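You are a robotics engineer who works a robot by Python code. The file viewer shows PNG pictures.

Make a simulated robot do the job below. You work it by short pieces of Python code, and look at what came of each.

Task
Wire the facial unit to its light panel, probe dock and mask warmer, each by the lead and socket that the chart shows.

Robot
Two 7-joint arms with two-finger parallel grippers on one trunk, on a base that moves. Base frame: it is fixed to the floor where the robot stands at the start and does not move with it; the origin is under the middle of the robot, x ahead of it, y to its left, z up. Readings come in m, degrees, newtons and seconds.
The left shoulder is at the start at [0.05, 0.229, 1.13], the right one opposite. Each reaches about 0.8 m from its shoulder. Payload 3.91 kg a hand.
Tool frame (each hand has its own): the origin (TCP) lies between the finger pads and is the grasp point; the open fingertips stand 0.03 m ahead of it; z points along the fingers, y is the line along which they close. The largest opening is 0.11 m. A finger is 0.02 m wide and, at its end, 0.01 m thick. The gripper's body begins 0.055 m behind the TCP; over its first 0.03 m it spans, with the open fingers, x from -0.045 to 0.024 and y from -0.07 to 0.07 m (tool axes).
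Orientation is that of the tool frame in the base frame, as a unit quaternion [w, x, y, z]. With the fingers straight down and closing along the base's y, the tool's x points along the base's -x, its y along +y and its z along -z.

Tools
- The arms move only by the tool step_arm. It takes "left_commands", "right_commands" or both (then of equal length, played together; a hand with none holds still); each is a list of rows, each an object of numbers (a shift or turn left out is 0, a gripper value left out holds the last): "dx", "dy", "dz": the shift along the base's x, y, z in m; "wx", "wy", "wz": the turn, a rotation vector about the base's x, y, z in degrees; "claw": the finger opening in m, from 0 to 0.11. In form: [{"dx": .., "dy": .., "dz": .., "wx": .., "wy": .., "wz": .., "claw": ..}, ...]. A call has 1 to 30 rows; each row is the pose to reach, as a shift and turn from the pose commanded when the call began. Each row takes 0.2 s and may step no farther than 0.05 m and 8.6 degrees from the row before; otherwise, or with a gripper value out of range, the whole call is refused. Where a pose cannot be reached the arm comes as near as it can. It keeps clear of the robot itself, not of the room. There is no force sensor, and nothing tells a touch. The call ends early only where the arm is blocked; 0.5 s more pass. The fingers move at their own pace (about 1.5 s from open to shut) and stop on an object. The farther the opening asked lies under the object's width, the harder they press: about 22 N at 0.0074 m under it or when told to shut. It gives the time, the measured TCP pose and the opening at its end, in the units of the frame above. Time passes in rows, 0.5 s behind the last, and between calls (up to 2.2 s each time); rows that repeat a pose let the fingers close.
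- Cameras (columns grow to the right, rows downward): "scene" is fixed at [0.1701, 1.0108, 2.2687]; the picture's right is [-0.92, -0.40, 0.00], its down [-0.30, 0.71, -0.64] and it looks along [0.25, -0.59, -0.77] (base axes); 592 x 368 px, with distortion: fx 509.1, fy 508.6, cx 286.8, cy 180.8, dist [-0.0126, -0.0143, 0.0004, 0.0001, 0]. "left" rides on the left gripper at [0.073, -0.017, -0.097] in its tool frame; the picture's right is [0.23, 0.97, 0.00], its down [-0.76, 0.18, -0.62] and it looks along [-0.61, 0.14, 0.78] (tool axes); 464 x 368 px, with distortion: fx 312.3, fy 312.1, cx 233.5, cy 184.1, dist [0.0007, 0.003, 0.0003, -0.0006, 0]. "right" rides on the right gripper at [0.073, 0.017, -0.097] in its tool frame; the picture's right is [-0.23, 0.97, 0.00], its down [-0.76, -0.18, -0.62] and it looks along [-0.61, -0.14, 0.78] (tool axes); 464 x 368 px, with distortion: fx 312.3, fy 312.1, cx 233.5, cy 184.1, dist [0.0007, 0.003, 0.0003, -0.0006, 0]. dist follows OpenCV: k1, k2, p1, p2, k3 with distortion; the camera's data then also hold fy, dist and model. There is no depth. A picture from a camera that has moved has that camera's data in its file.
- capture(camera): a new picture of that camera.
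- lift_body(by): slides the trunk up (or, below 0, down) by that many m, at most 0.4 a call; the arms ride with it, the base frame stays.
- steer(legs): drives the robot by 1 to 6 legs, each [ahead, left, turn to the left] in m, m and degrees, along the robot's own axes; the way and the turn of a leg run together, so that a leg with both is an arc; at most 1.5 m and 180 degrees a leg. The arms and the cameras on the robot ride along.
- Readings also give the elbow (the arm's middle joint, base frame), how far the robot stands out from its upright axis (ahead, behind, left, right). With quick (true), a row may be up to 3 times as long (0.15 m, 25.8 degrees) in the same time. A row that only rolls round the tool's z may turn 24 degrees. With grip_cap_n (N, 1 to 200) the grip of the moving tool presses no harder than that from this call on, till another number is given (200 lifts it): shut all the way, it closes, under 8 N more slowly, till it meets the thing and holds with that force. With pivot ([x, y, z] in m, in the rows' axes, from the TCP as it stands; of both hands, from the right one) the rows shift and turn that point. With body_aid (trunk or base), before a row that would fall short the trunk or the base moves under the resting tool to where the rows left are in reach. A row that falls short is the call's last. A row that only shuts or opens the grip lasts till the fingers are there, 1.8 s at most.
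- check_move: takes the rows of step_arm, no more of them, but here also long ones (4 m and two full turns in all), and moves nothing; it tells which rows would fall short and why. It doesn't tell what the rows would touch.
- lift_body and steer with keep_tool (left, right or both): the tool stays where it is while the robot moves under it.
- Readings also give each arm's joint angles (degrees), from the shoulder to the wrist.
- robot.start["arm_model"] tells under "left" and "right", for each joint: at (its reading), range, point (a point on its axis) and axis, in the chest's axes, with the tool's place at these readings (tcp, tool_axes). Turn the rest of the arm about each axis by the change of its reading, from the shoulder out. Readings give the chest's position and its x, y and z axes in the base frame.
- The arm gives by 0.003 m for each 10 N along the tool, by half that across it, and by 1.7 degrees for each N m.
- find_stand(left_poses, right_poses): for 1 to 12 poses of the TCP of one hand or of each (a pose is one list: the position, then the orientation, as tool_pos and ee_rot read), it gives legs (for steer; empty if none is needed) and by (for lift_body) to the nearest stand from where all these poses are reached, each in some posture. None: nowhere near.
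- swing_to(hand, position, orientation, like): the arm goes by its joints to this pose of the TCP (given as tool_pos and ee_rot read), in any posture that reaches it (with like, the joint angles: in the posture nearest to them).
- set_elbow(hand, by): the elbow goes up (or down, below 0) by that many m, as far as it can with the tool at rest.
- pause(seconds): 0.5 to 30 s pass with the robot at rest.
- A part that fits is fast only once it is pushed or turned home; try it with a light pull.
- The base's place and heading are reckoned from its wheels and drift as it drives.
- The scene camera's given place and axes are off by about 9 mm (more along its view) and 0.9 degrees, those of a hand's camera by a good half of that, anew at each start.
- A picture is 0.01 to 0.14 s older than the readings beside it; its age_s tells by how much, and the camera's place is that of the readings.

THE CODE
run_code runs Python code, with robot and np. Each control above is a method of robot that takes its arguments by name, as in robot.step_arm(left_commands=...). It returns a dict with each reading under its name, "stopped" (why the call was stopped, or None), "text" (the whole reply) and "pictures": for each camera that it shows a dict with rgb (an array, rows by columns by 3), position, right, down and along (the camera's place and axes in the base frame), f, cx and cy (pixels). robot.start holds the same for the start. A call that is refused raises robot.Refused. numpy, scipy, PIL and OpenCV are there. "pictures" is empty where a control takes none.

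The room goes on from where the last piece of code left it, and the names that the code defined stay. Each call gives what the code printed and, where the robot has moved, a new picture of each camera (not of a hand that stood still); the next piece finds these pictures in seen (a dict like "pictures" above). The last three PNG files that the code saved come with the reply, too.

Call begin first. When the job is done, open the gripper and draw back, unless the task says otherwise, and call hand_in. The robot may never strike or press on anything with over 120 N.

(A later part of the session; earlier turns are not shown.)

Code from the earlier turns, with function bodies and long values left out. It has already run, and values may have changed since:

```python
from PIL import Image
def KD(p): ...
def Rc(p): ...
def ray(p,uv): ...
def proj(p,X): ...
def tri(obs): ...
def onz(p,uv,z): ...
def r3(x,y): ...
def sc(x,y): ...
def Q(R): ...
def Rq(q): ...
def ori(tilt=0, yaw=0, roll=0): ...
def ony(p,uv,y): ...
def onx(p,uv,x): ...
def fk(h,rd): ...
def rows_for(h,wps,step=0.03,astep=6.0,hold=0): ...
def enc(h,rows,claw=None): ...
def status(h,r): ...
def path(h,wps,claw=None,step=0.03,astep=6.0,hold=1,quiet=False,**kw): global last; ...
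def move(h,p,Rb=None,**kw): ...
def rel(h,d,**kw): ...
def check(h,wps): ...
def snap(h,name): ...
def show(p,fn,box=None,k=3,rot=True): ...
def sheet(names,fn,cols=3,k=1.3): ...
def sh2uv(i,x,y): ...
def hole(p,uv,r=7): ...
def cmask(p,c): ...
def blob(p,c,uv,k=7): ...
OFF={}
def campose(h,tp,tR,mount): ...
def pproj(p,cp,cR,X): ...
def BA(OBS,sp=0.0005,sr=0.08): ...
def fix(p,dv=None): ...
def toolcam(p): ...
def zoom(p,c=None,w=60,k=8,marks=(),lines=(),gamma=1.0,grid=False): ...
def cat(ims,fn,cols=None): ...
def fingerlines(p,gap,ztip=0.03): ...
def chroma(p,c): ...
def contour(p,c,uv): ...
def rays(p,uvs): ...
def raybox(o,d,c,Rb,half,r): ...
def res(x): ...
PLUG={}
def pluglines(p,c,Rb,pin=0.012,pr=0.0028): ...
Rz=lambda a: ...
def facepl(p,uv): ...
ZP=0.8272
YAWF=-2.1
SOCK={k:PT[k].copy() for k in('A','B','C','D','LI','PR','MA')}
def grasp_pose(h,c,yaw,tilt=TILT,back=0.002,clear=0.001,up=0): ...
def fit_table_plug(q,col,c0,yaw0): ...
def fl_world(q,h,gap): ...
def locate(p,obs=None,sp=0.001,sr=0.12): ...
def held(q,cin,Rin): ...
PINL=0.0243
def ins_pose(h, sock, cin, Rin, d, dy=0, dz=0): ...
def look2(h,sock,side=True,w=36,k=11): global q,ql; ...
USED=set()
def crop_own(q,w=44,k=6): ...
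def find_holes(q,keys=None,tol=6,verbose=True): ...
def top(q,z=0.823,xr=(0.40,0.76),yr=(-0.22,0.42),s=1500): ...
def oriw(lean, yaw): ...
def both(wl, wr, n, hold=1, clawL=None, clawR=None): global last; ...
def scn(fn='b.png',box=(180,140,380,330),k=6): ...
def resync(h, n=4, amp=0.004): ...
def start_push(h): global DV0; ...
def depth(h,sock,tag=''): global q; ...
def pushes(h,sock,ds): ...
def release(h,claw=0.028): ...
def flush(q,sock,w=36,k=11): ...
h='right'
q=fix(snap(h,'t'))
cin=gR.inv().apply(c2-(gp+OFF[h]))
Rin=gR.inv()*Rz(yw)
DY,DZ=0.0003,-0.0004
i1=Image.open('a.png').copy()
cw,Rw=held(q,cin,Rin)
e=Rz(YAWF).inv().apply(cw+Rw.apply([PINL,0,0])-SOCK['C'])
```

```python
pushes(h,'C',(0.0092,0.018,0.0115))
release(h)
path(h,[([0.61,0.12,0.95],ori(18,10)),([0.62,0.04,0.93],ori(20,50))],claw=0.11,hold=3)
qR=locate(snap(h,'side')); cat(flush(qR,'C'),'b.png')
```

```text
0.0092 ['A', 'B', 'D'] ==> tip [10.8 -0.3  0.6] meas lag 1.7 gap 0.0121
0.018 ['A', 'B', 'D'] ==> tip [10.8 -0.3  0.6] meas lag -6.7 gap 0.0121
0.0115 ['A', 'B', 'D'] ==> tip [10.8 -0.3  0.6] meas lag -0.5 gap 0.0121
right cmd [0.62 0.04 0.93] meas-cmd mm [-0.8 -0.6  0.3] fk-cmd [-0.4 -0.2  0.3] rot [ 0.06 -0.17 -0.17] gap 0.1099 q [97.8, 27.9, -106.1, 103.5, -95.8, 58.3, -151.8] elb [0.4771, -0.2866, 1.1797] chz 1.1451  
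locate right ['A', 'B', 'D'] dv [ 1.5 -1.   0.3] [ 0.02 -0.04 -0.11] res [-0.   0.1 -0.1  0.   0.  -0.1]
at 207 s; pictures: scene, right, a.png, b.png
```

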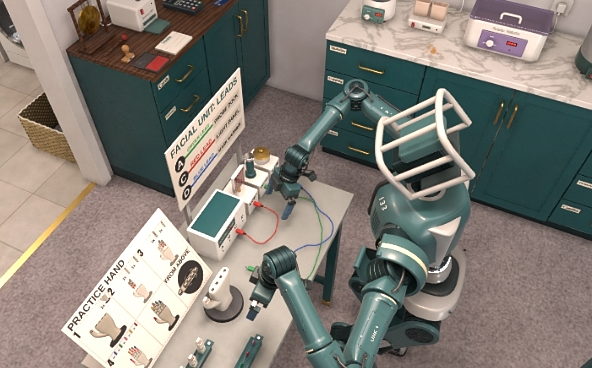

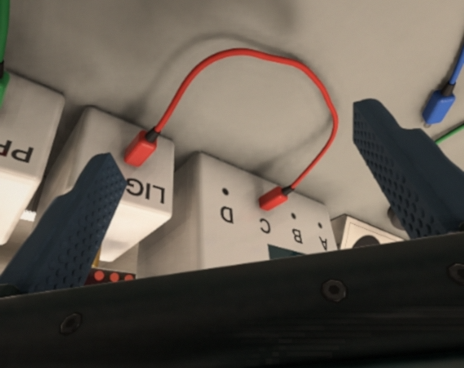

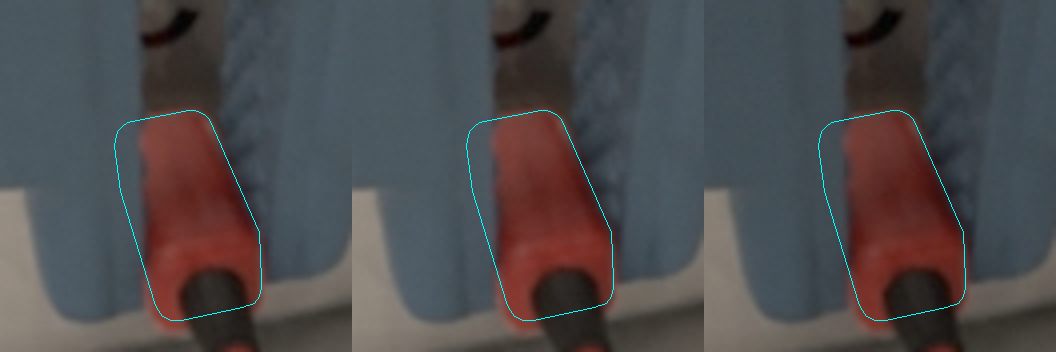

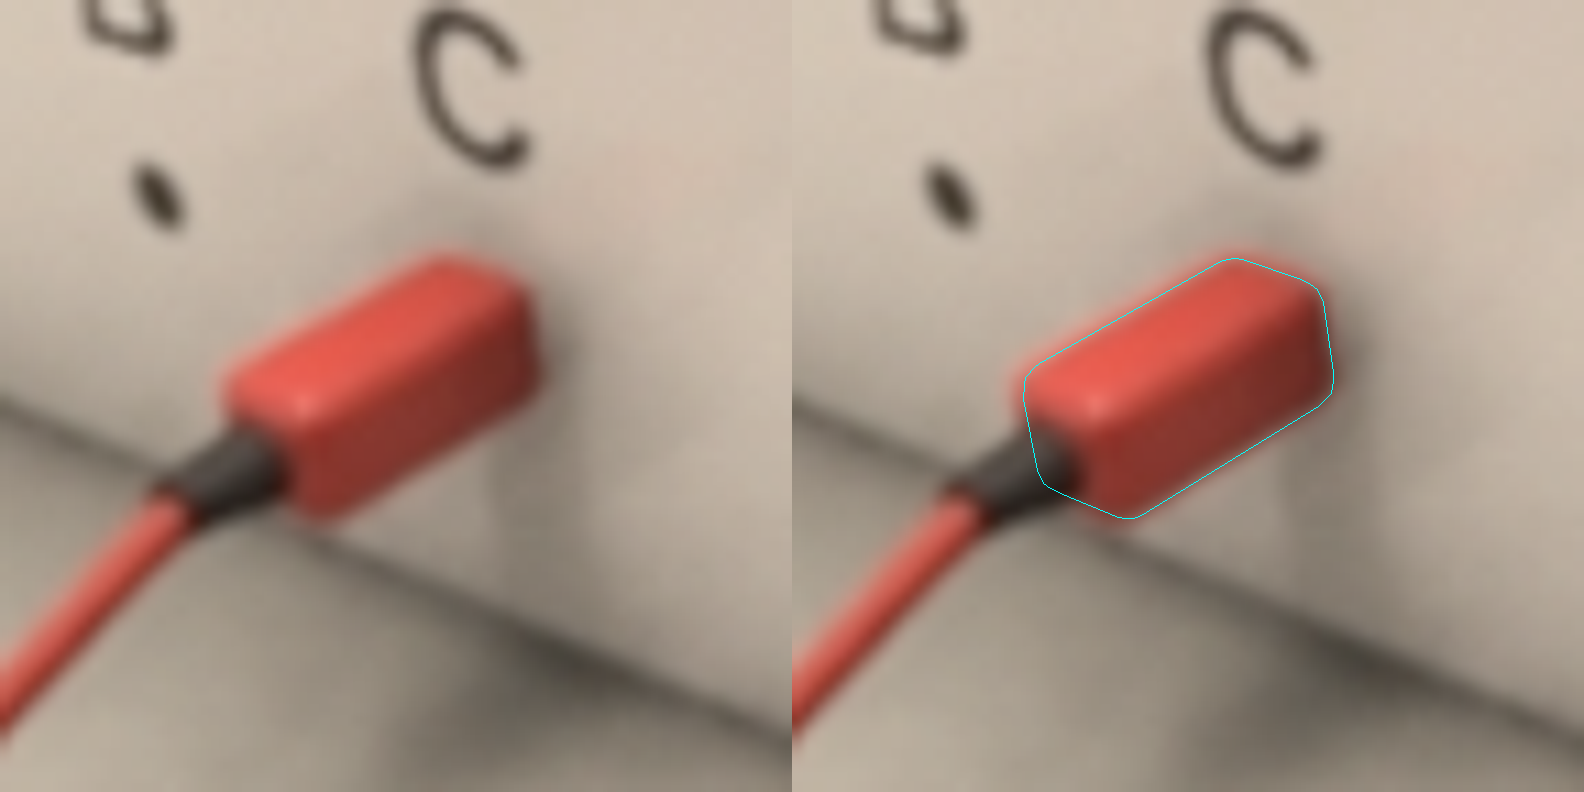

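```python
move('right',[0.60,-0.10,0.95],ori(20,50))
h='left'; c,yw=PLUG['b1']
gp,gR=grasp_pose(h,c,yw,back=0.002)
w=[([0.50,0.30,1.05],ori(15,10)),([0.54,0.21,0.96],ori(20,35)),(gp+Rz(yw).apply([-0.008,0,0.03]),gR)]
check(h,w+[(gp,gR),(gp+[0,0,0.08],gR),ins_pose(h,'D',cin,Rin,-0.04),ins_pose(h,'D',cin,Rin,0.02)])
path(h,w,claw=0.03,step=0.025,hold=3)
q=fix(snap(h,'t')); c2,yw2=fit_table_plug(q,'b',c,yw)
zoom(q,proj(q,c)[0],w=80,k=6,lines=pluglines(q,c2,Rz(yw2),0.011)).save('a.png')
```

```text
right cmd [ 0.6  -0.1   0.95] meas-cmd mm [ 1.1 -0.3  0.9] fk-cmd [ 1.1 -0.5  1.3] rot [ 0.06 -0.17 -0.17] gap 0.1099 q [102.3, 53.7, -107.7, 115.2, -90.8, 60.2, -168.2] elb [0.3933, -0.3975, 1.1808] chz 1.1444  
every row is in reach
left cmd [0.561  0.2041 0.8834] meas-cmd mm [ 0.3 -1.4 -1.3] fk-cmd [-0.3 -1.6 -2.3] rot [-0.16  0.09  0.02] gap 0.0294 q [92.0, 30.6, -108.6, 115.7, -111.1, 87.0, -46.4] elb [0.4732, 0.4404, 1.1472] chz 1.144  
plug fit [0.5727 0.2176] 45.0 med 0.05 104
at 213 s; pictures: scene, right, left, a.png
```

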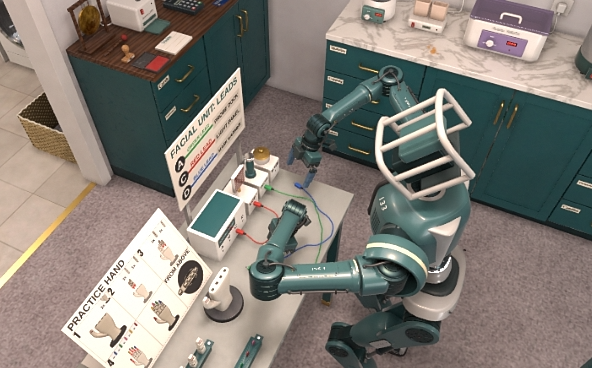

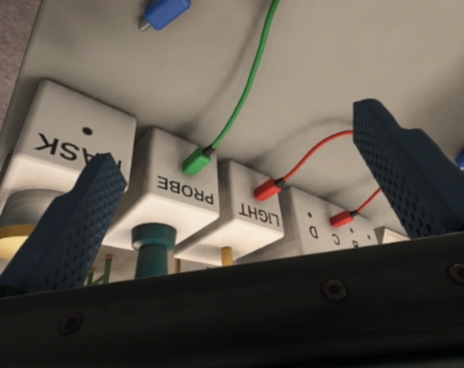

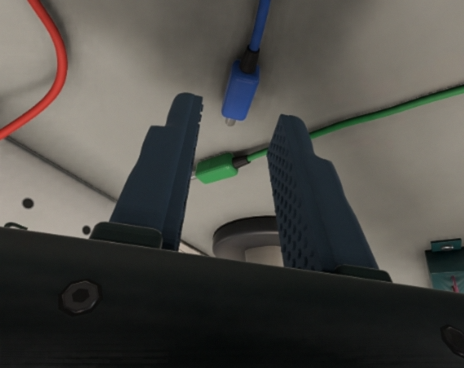

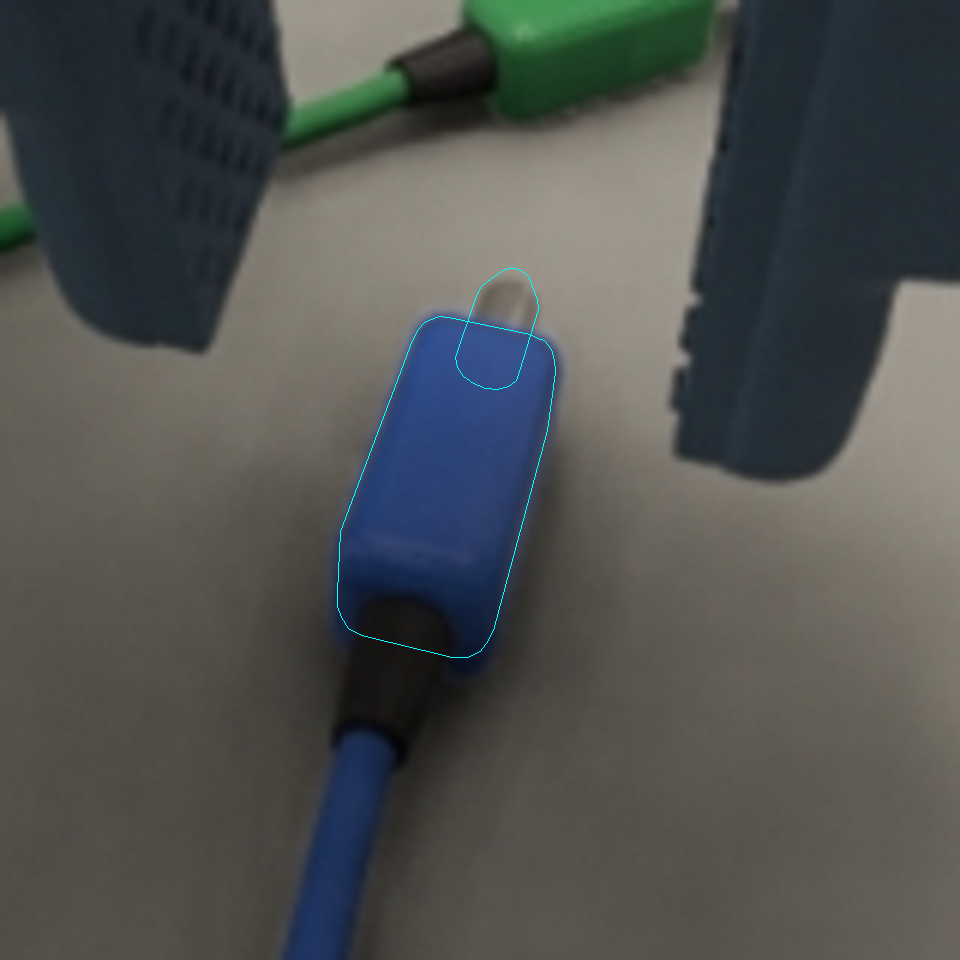

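```python
def cmask(p,c):
    a=p['rgb'].astype(float); R,G,B=a[...,0],a[...,1],a[...,2]; t=R+G+B+20
    if c=='r': return (R-G)/t>0.17
    if c=='g': return (G-R)/t>0.10
    if c=='b': return ((B-R)/t>0.12)&((B-G)/t>0.125)
c=np.array([0.5722,0.2168,ZP]); yw=45.0
gp,gR=grasp_pose(h,c,yw,back=0.002,clear=0.0013)
path(h,[(gp+[0,0,0.018],gR),(gp,gR)],claw=0.024,step=0.007,hold=2)
q=fix(snap(h,'t')); c2,yw2=fit_table_plug(q,'b',c,yw)
print(gR.inv().apply(c2-(gp+OFF[h])))
zoom(q,proj(q,c)[0],w=80,k=6,lines=pluglines(q,c2,Rz(yw2),0.011),gamma=0.8).save('a.png')
```

```text
left cmd [0.5643 0.2093 0.8537] meas-cmd mm [ 0.4 -0.8  1.6] fk-cmd [ 0.7 -1.1 -0.6] rot [-0.1  -0.09 -0.28] gap 0.0234 q [89.1, 30.8, -110.8, 113.8, -115.1, 84.2, -47.0] elb [0.471, 0.4423, 1.1344] chz 1.1441  
plug fit [0.5716 0.2157] 45.9 med 0.18 161
[-0.0013 -0.0003  0.0288]
at 214 s; pictures: scene, left, a.png
```

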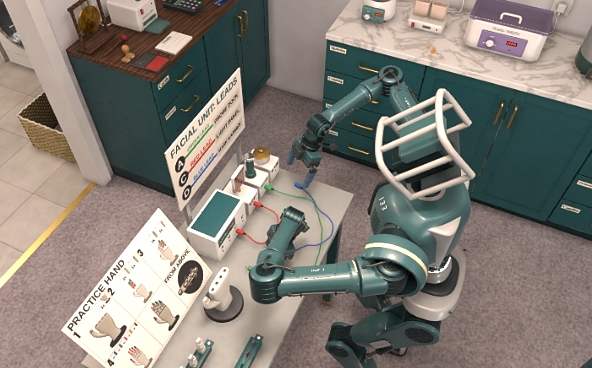

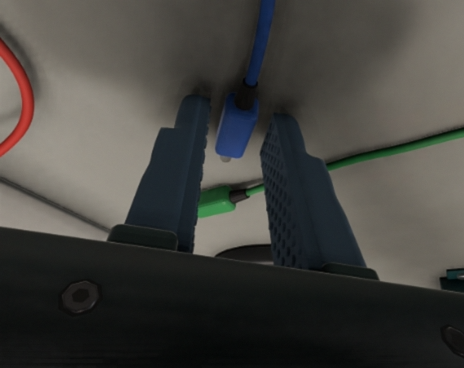

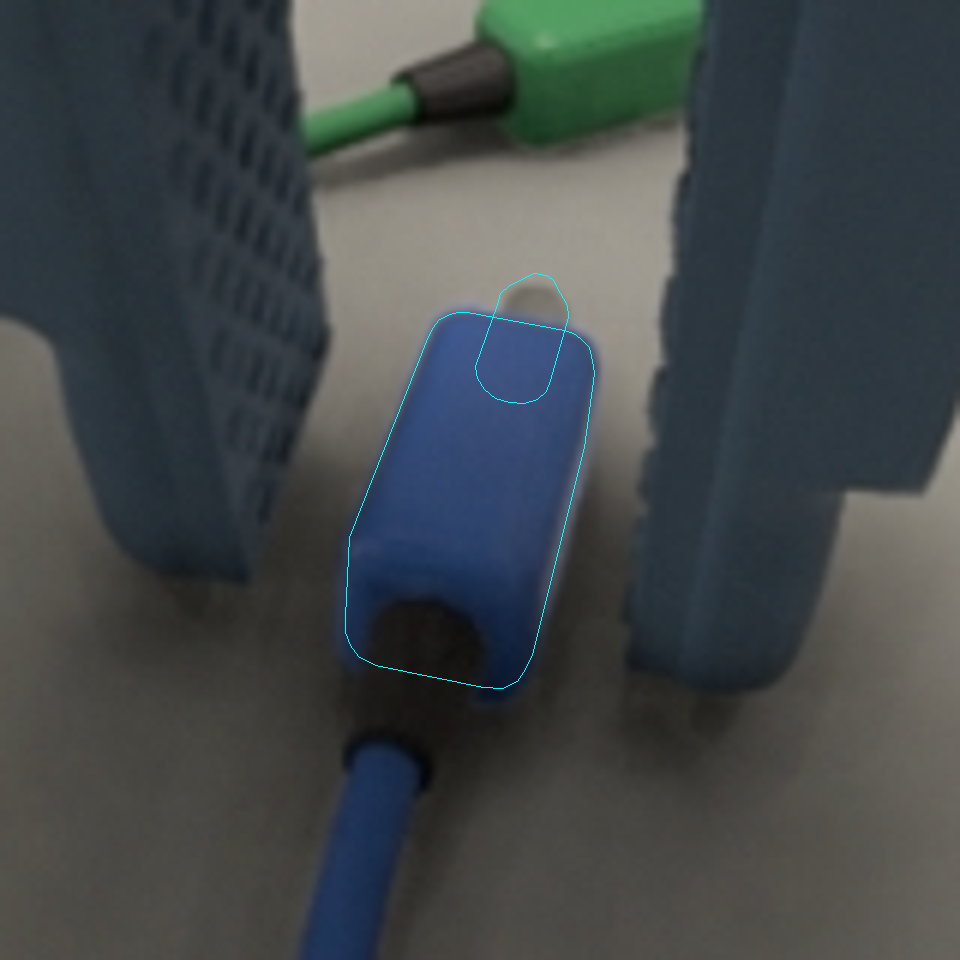

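```python
gp=gp+Rz(yw).apply([-0.001,0,0])
move(h,gp,gR,hold=2,quiet=True)
q=fix(snap(h,'t')); c2,yw2=fit_table_plug(q,'b',c,yw)
move(h,gp,gR,claw=0.0,hold=4)
cin=gR.inv().apply(c2-(gp+OFF[h])); cin[1]=0.0; Rin=gR.inv()*Rz(yw); print(cin)
rel(h,[0,0,0.085],step=0.015,hold=0,quiet=True)
DY,DZ=0,0
path(h,[ins_pose(h,'D',cin,Rin,-0.04,0.0,0.06)],step=0.015,hold=1)
scn('c.png')
path(h,[ins_pose(h,'D',cin,Rin,-0.018,0,0.02),ins_pose(h,'D',cin,Rin,-0.012,0,0.0),ins_pose(h,'D',cin,Rin,-0.006,0,0)],step=0.008,hold=3)
USED.add('D')
move('right',[0.605,-0.02,0.915],ori(25,52),hold=2)
look2(h,'D')
```

```text
plug fit [0.5717 0.2154] 45.7 med 0.17 161
left cmd [0.5636 0.2086 0.8537] meas-cmd mm [ 1.   0.1 -0.2] fk-cmd [ 0.2 -1.3 -1.2] rot [-0.1  -0.09 -0.28] gap 0.012 q [89.0, 30.7, -110.8, 113.9, -115.1, 84.2, -46.9] elb [0.471, 0.4423, 1.1344] chz 1.1441  
[-0.0022  0.      0.0291]
left cmd [0.647  0.1215 0.9431] meas-cmd mm [ 0.8 -0.9 -0.6] fk-cmd [ 0.5 -1.4 -0.3] rot [-0.09 -0.03 -0.01] gap 0.012 q [97.5, 23.1, -102.6, 99.7, -104.6, 74.3, -102.2] elb [0.4904, 0.4046, 1.1728] chz 1.1408  
left cmd [0.681  0.1203 0.8831] meas-cmd mm [-0.8 -1.5 -1.5] fk-cmd [-0.7 -1.7 -0.3] rot [-0.09 -0.03 -0.01] gap 0.012 q [90.9, 19.7, -105.6, 89.7, -109.0, 68.0, -105.9] elb [0.4951, 0.3873, 1.1398] chz 1.1408  
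right cmd [ 0.605 -0.02   0.915] meas-cmd mm [-0.6 -0.9  0.6] fk-cmd [-0.6 -1.   1.2] rot [0.17 0.14 0.18] gap 0.1099 q [95.8, 42.2, -106.9, 113.2, -100.5, 52.9, -157.6] elb [0.4403, -0.3554, 1.161] chz 1.1408  
locate left ['B'] dv [ 0.1 -0.2 -0. ] [-0. -0. -0.] res [-0.  0.]
model tip - socket (face frame) mm [-5.9 -0.2 -0. ]
no holes
at 224 s; pictures: scene, right, left, c.png, a.png, b.png
```

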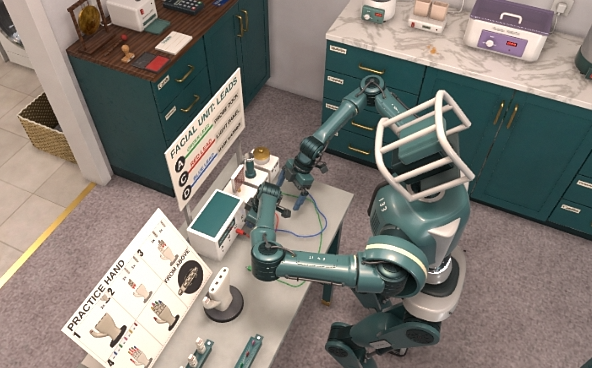

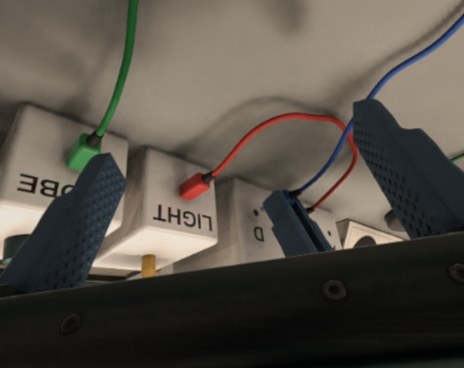

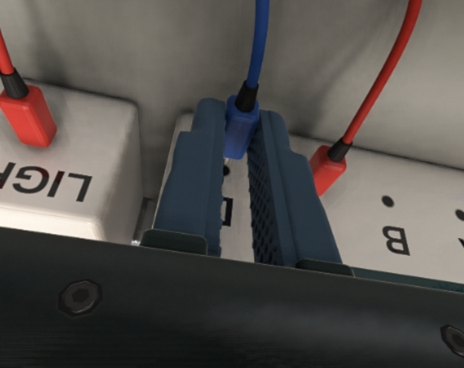

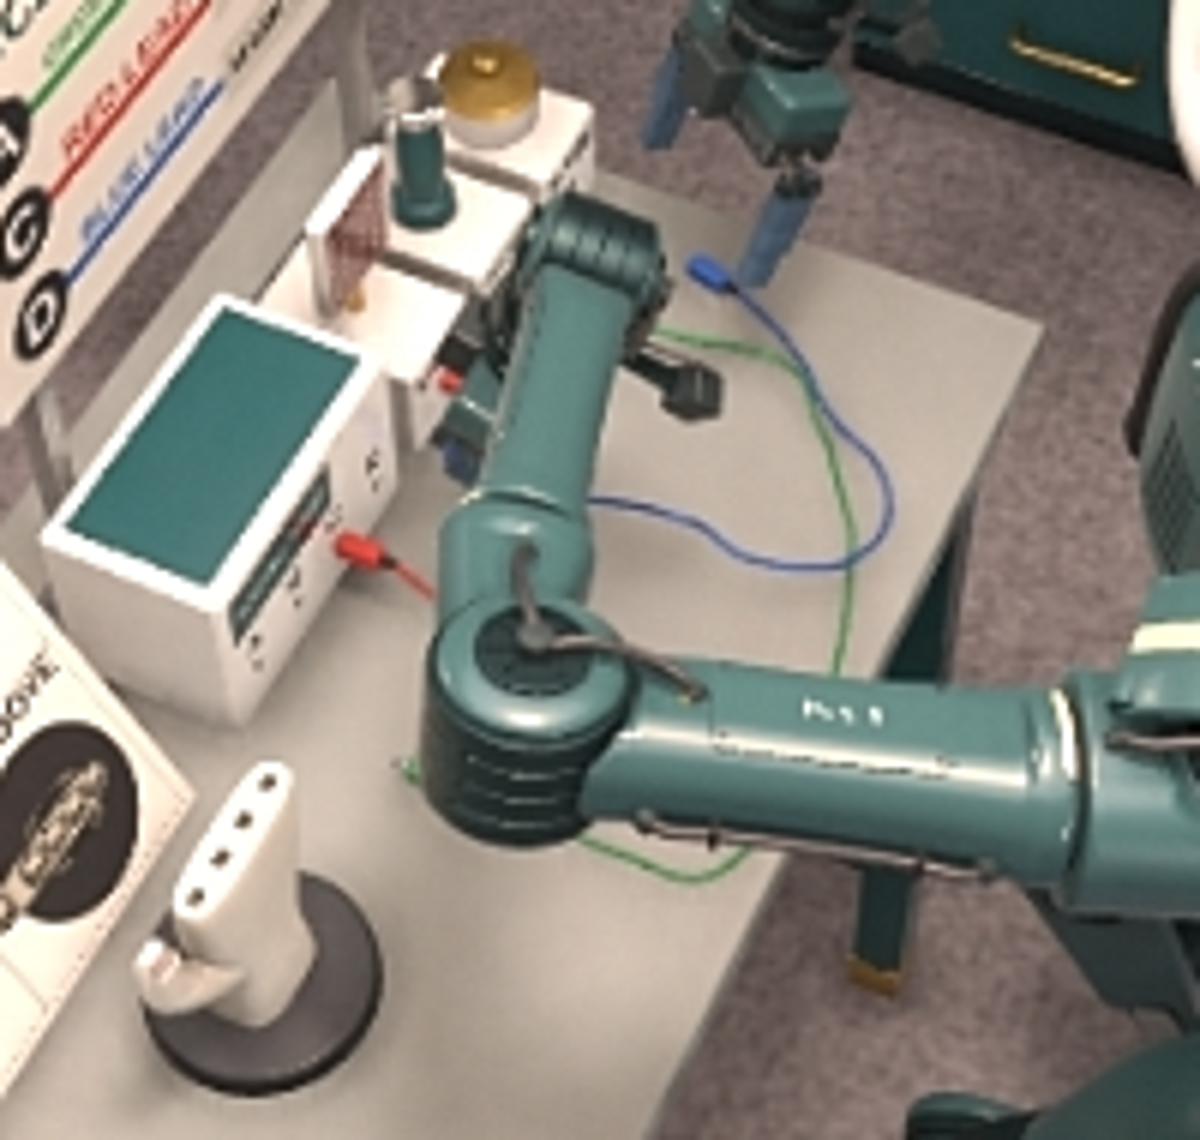

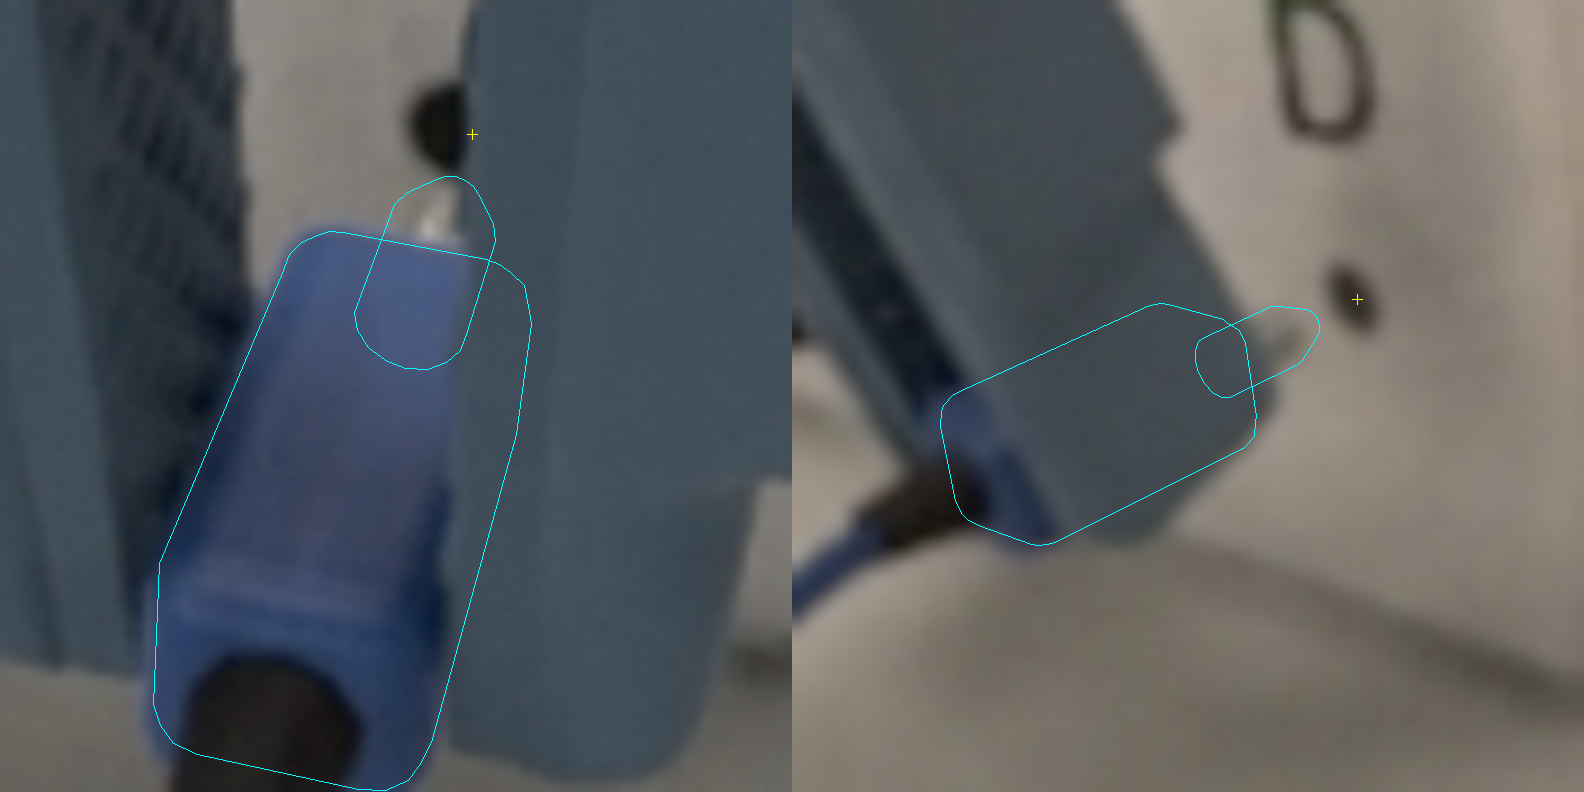

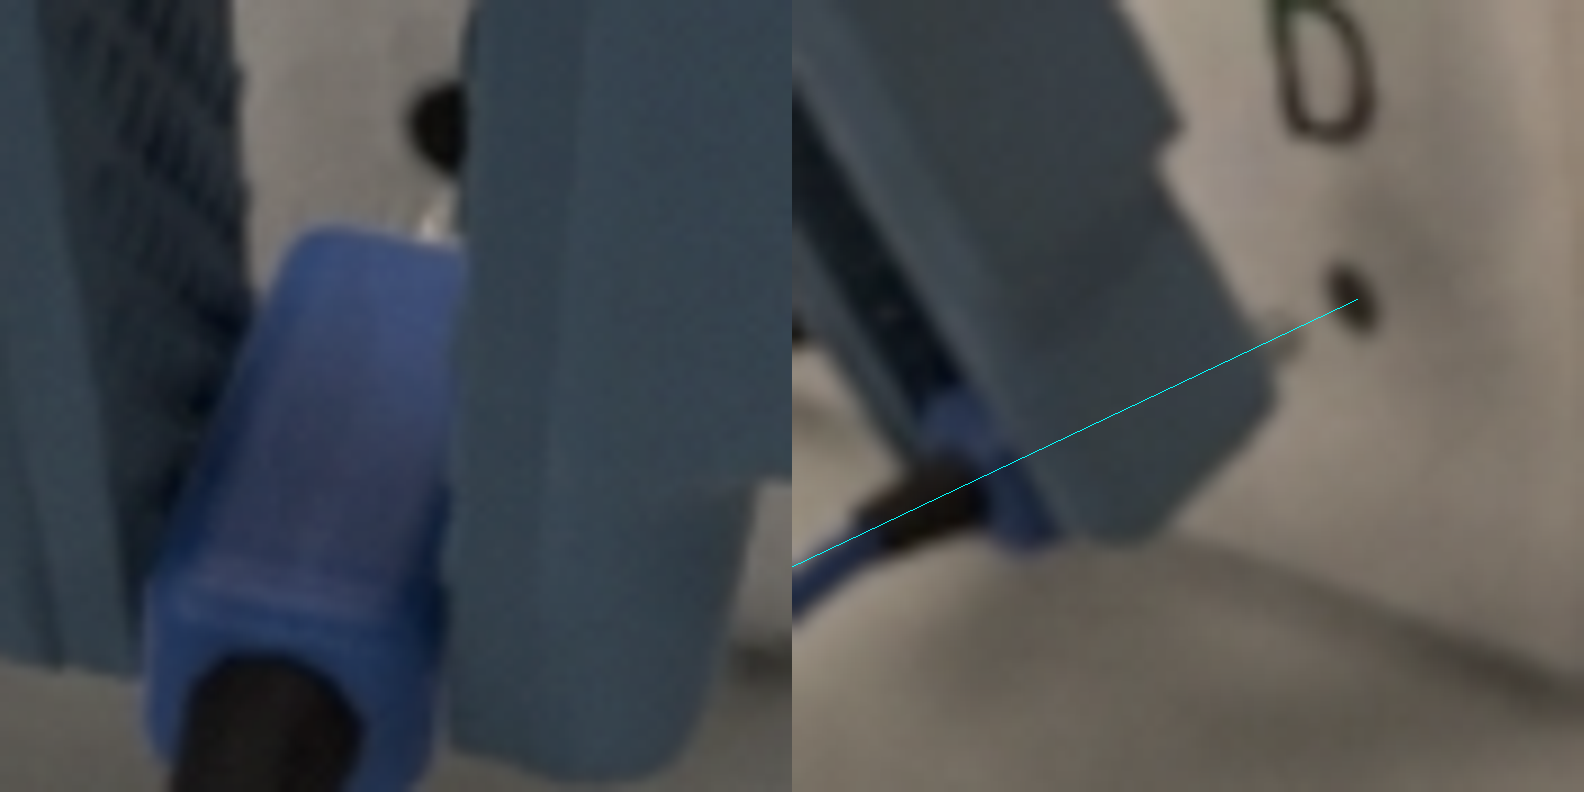

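```python
DY,DZ=0.0009,0.0004
path(h,[ins_pose(h,'D',cin,Rin,-0.002,DY,DZ)],step=0.0015,hold=2)
look2(h,'D',side=False); i1=Image.open('a.png').copy()
path(h,[ins_pose(h,'D',cin,Rin,0.0035,DY,DZ)],step=0.0015,hold=2)
look2(h,'D'); cat([i1,Image.open('a.png').copy().crop((0,0,792,792))],'a.png')
```

```text
left cmd [0.685  0.121  0.8835] meas-cmd mm [ 0.1 -1.4 -0.8] fk-cmd [ 0.5 -1.7 -0. ] rot [-0.09 -0.03 -0.01] gap 0.012 q [90.8, 19.5, -105.4, 88.5, -108.7, 67.8, -106.9] elb [0.4973, 0.3853, 1.1391] chz 1.1408  
locate left ['B'] dv [ 0.3 -0.6 -0.2] [-0.01  0.   -0.01] res [-0. -0.]
model tip - socket (face frame) mm [-1.7  0.3  0.2]
left cmd [0.6905 0.1208 0.8835] meas-cmd mm [-1.  -2.4 -0.1] fk-cmd [-1.1 -3.   0.5] rot [-0.09  0.08 -0.01] gap 0.012 q [90.7, 18.9, -105.2, 87.1, -108.1, 67.8, -107.9] elb [0.5013, 0.3801, 1.1375] chz 1.1408  
locate left ['B'] dv [ 0.2 -0.6 -0.3] [-0.01  0.   -0.01] res [-0. -0.]
model tip - socket (face frame) mm [3.8 0.3 0.1]
locate right ['A'] dv [ 0. -0. -0.] [-0.  0. -0.] res [-0. -0.]
at 227 s; pictures: scene, left, b.png, a.png
```

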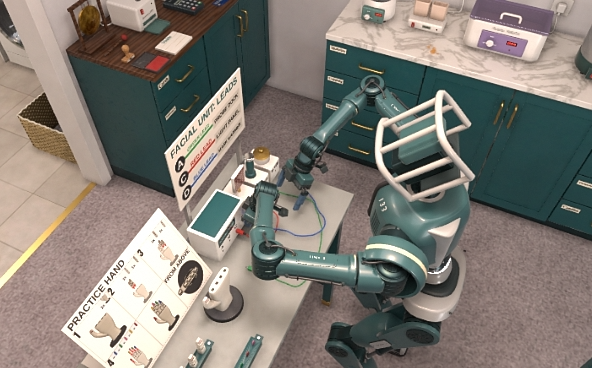

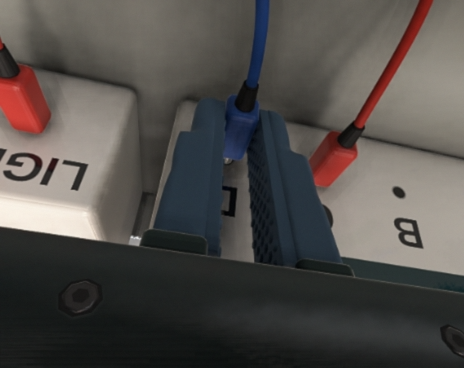

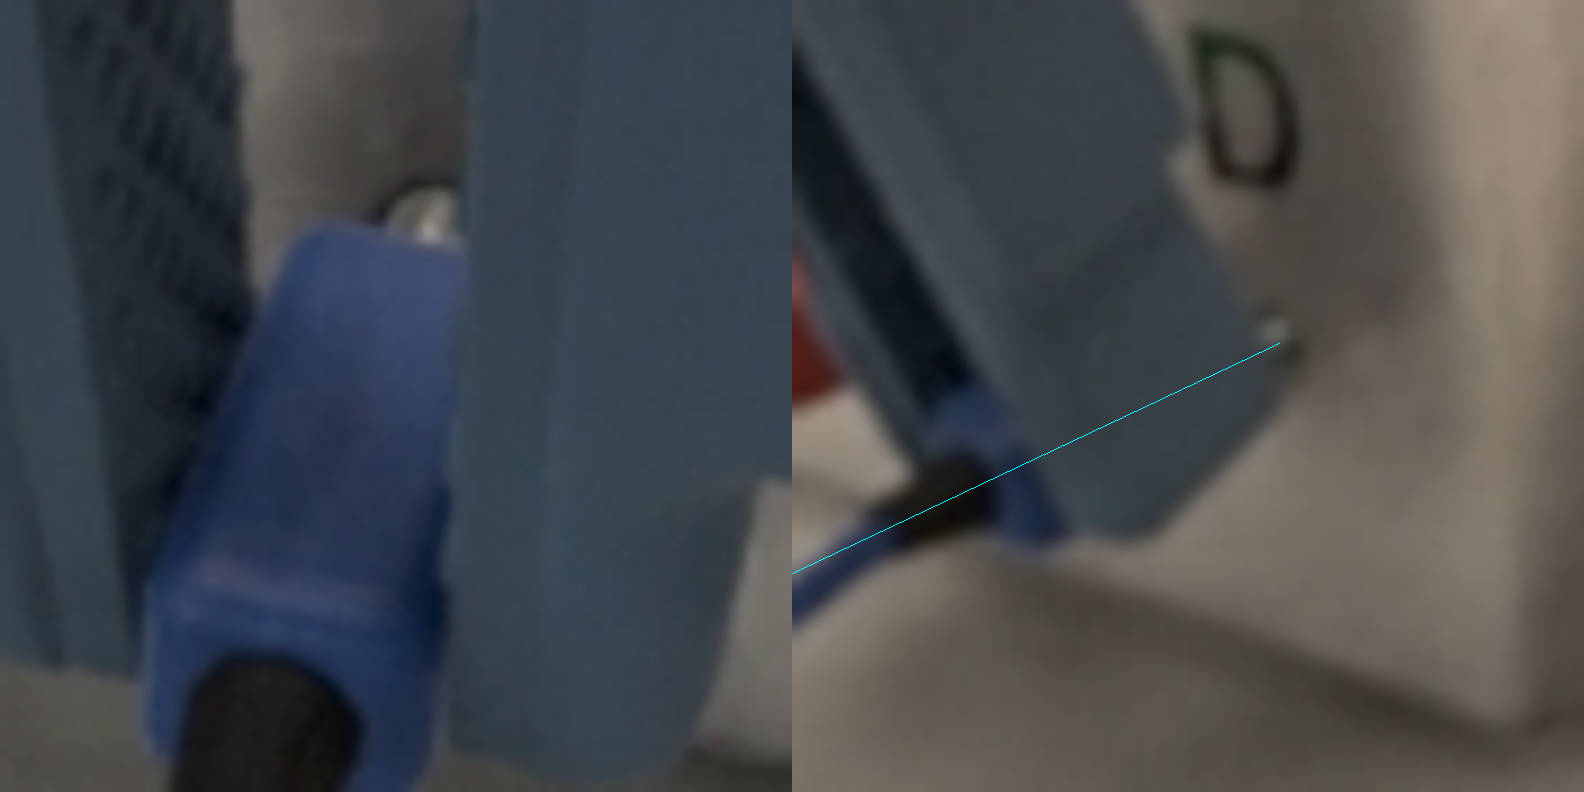

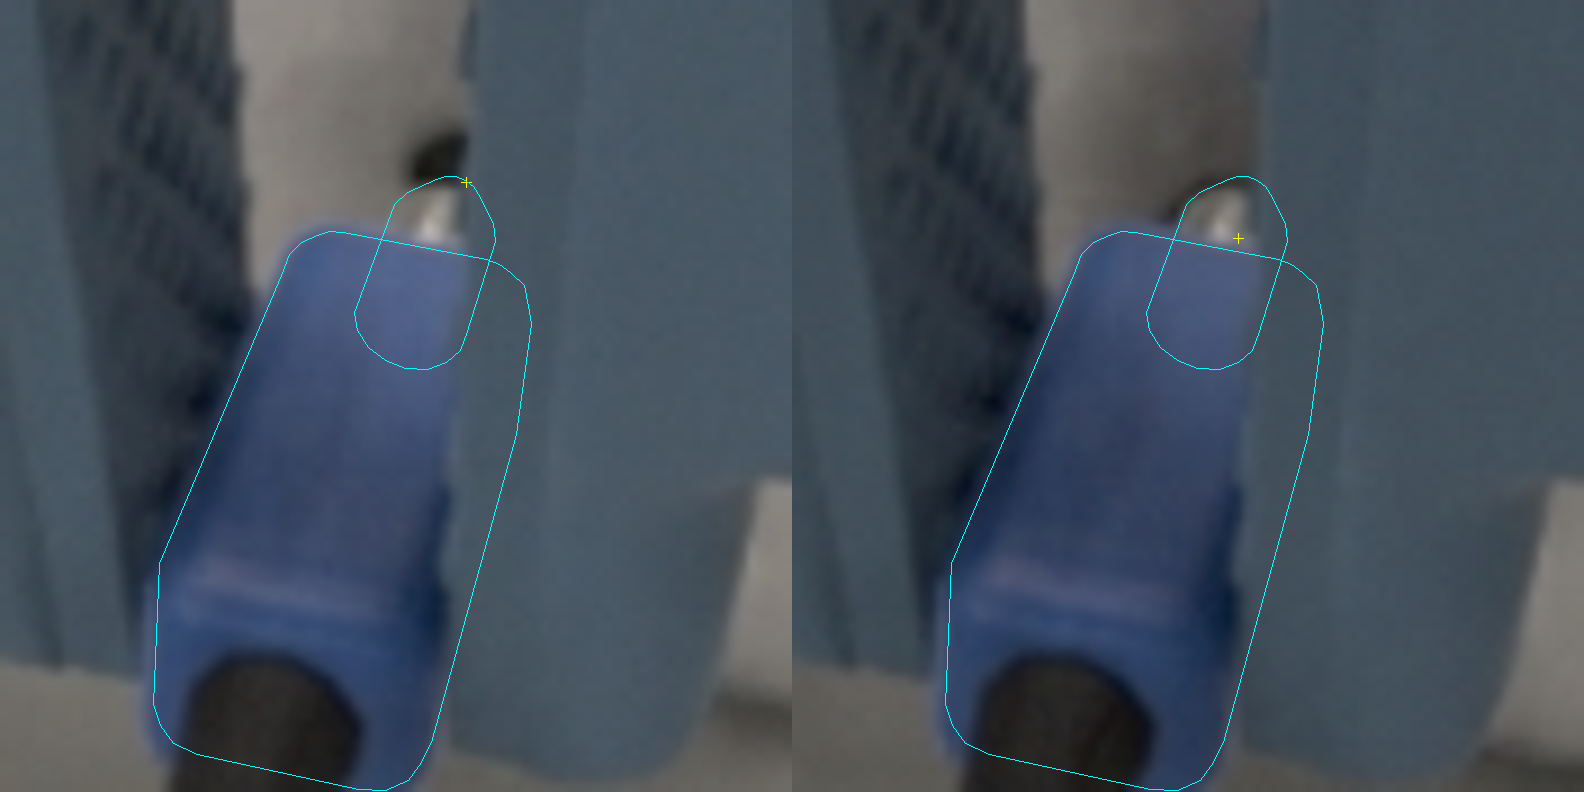

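```python
start_push(h); pushes(h,'D',(0.009,0.013,0.016,0.018,0.0195))
```

```text
0.009 ['B'] ==> tip [6.6 0.3 0.1] meas lag -2.5 gap 0.012
0.013 ['B'] ==> tip [11.4  0.3  0.1] meas lag -2.5 gap 0.012
0.016 ['B'] ==> tip [11.4  0.3  0.2] meas lag -5.4 gap 0.012
0.018 ['B'] ==> tip [11.9  0.2  0.2] meas lag -6.6 gap 0.012
0.0195 ['B'] ==> tip [11.9  0.2  0.2] meas lag -8.0 gap 0.012
at 232 s; pictures: scene, left, a.png
```

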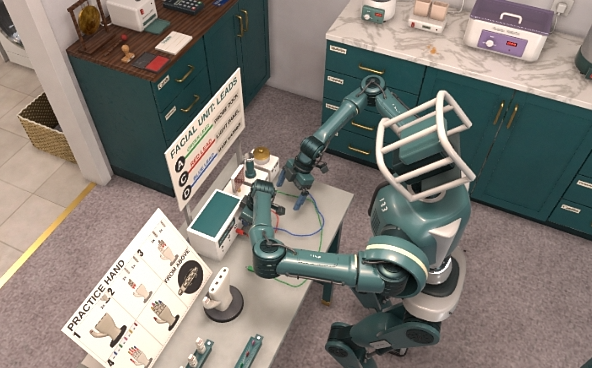

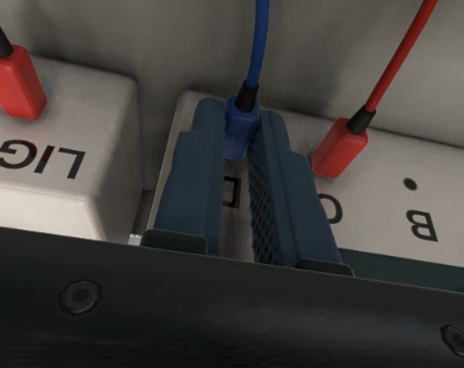

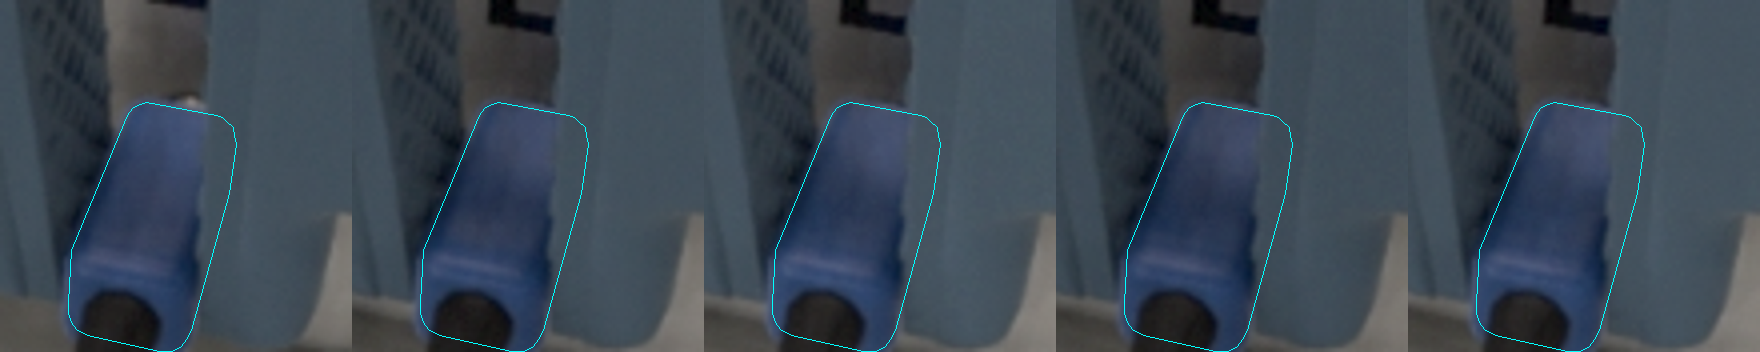

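```python
pushes(h,'D',(0.0102,0.0185,0.0125))
release(h,0.024)
path(h,[([0.62,0.15,0.96],ori(18,0)),([0.55,0.23,0.99],ori(5,-5))],claw=0.11,hold=3)
qR=locate(snap('right','side')); cat(flush(qR,'D'),'b.png')
path('right',[([0.58,-0.05,0.96],ori(15,25)),([0.54,-0.08,0.99],ori(0,5))],hold=3)
qL=locate(snap('left','tl')); qR=locate(snap('right','tr'))
cat([top(qL),top(qR)],'c.png',1)
PLUG['g1']=fit_table_plug(qL,'g',*PLUG['g1']); PLUG['b2']=fit_table_plug(qR,'b',*PLUG['b2'])
```

```text
0.0102 ['B'] ==> tip [12.   0.3 -0. ] meas lag 0.8 gap 0.012
0.0185 ['B'] ==> tip [11.9  0.2  0.2] meas lag -7.1 gap 0.012
0.0125 ['B'] ==> tip [12.   0.3  0. ] meas lag -1.4 gap 0.012
left cmd [0.55 0.23 0.99] meas-cmd mm [-0.8 -1.5 -2.3] fk-cmd [-0.7 -1.9 -2.1] rot [-0.24 -0.27 -0.17] gap 0.1098 q [103.8, 46.1, -98.7, 119.2, -85.9, 84.3, -112.6] elb [0.4224, 0.5106, 1.1934] chz 1.1404  
locate right ['A', 'B'] dv [ 0.  -0.  -0.1] [-0.01  0.   -0.01] res [-0.1  0.   0.  -0. ]
right cmd [ 0.54 -0.08  0.99] meas-cmd mm [-0.5 -1.4  1.6] fk-cmd [-1.1 -1.2  0.8] rot [-0.22 -0.12 -0.19] gap 0.1099 q [109.1, 43.4, -104.3, 117.0, -78.3, 83.1, -113.7] elb [0.4258, -0.3562, 1.212] chz 1.1398  
locate left ['A', 'B'] dv [-0.3 -1.3 -0.6] [-0.03  0.04 -0.07] res [-0.1  0.1  0.  -0.1]
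locate right ['MA'] dv [ 0.9 -0.7  1.1] [-0.04 -0.08 -0.02] res [-0.   0.1]
plug fit [0.6206 0.2633] 0.2 med 0.25 77
plug fit [ 0.618  -0.1261] -18.5 med 0.11 64
at 244 s; pictures: scene, right, left, a.png, b.png, c.png
```

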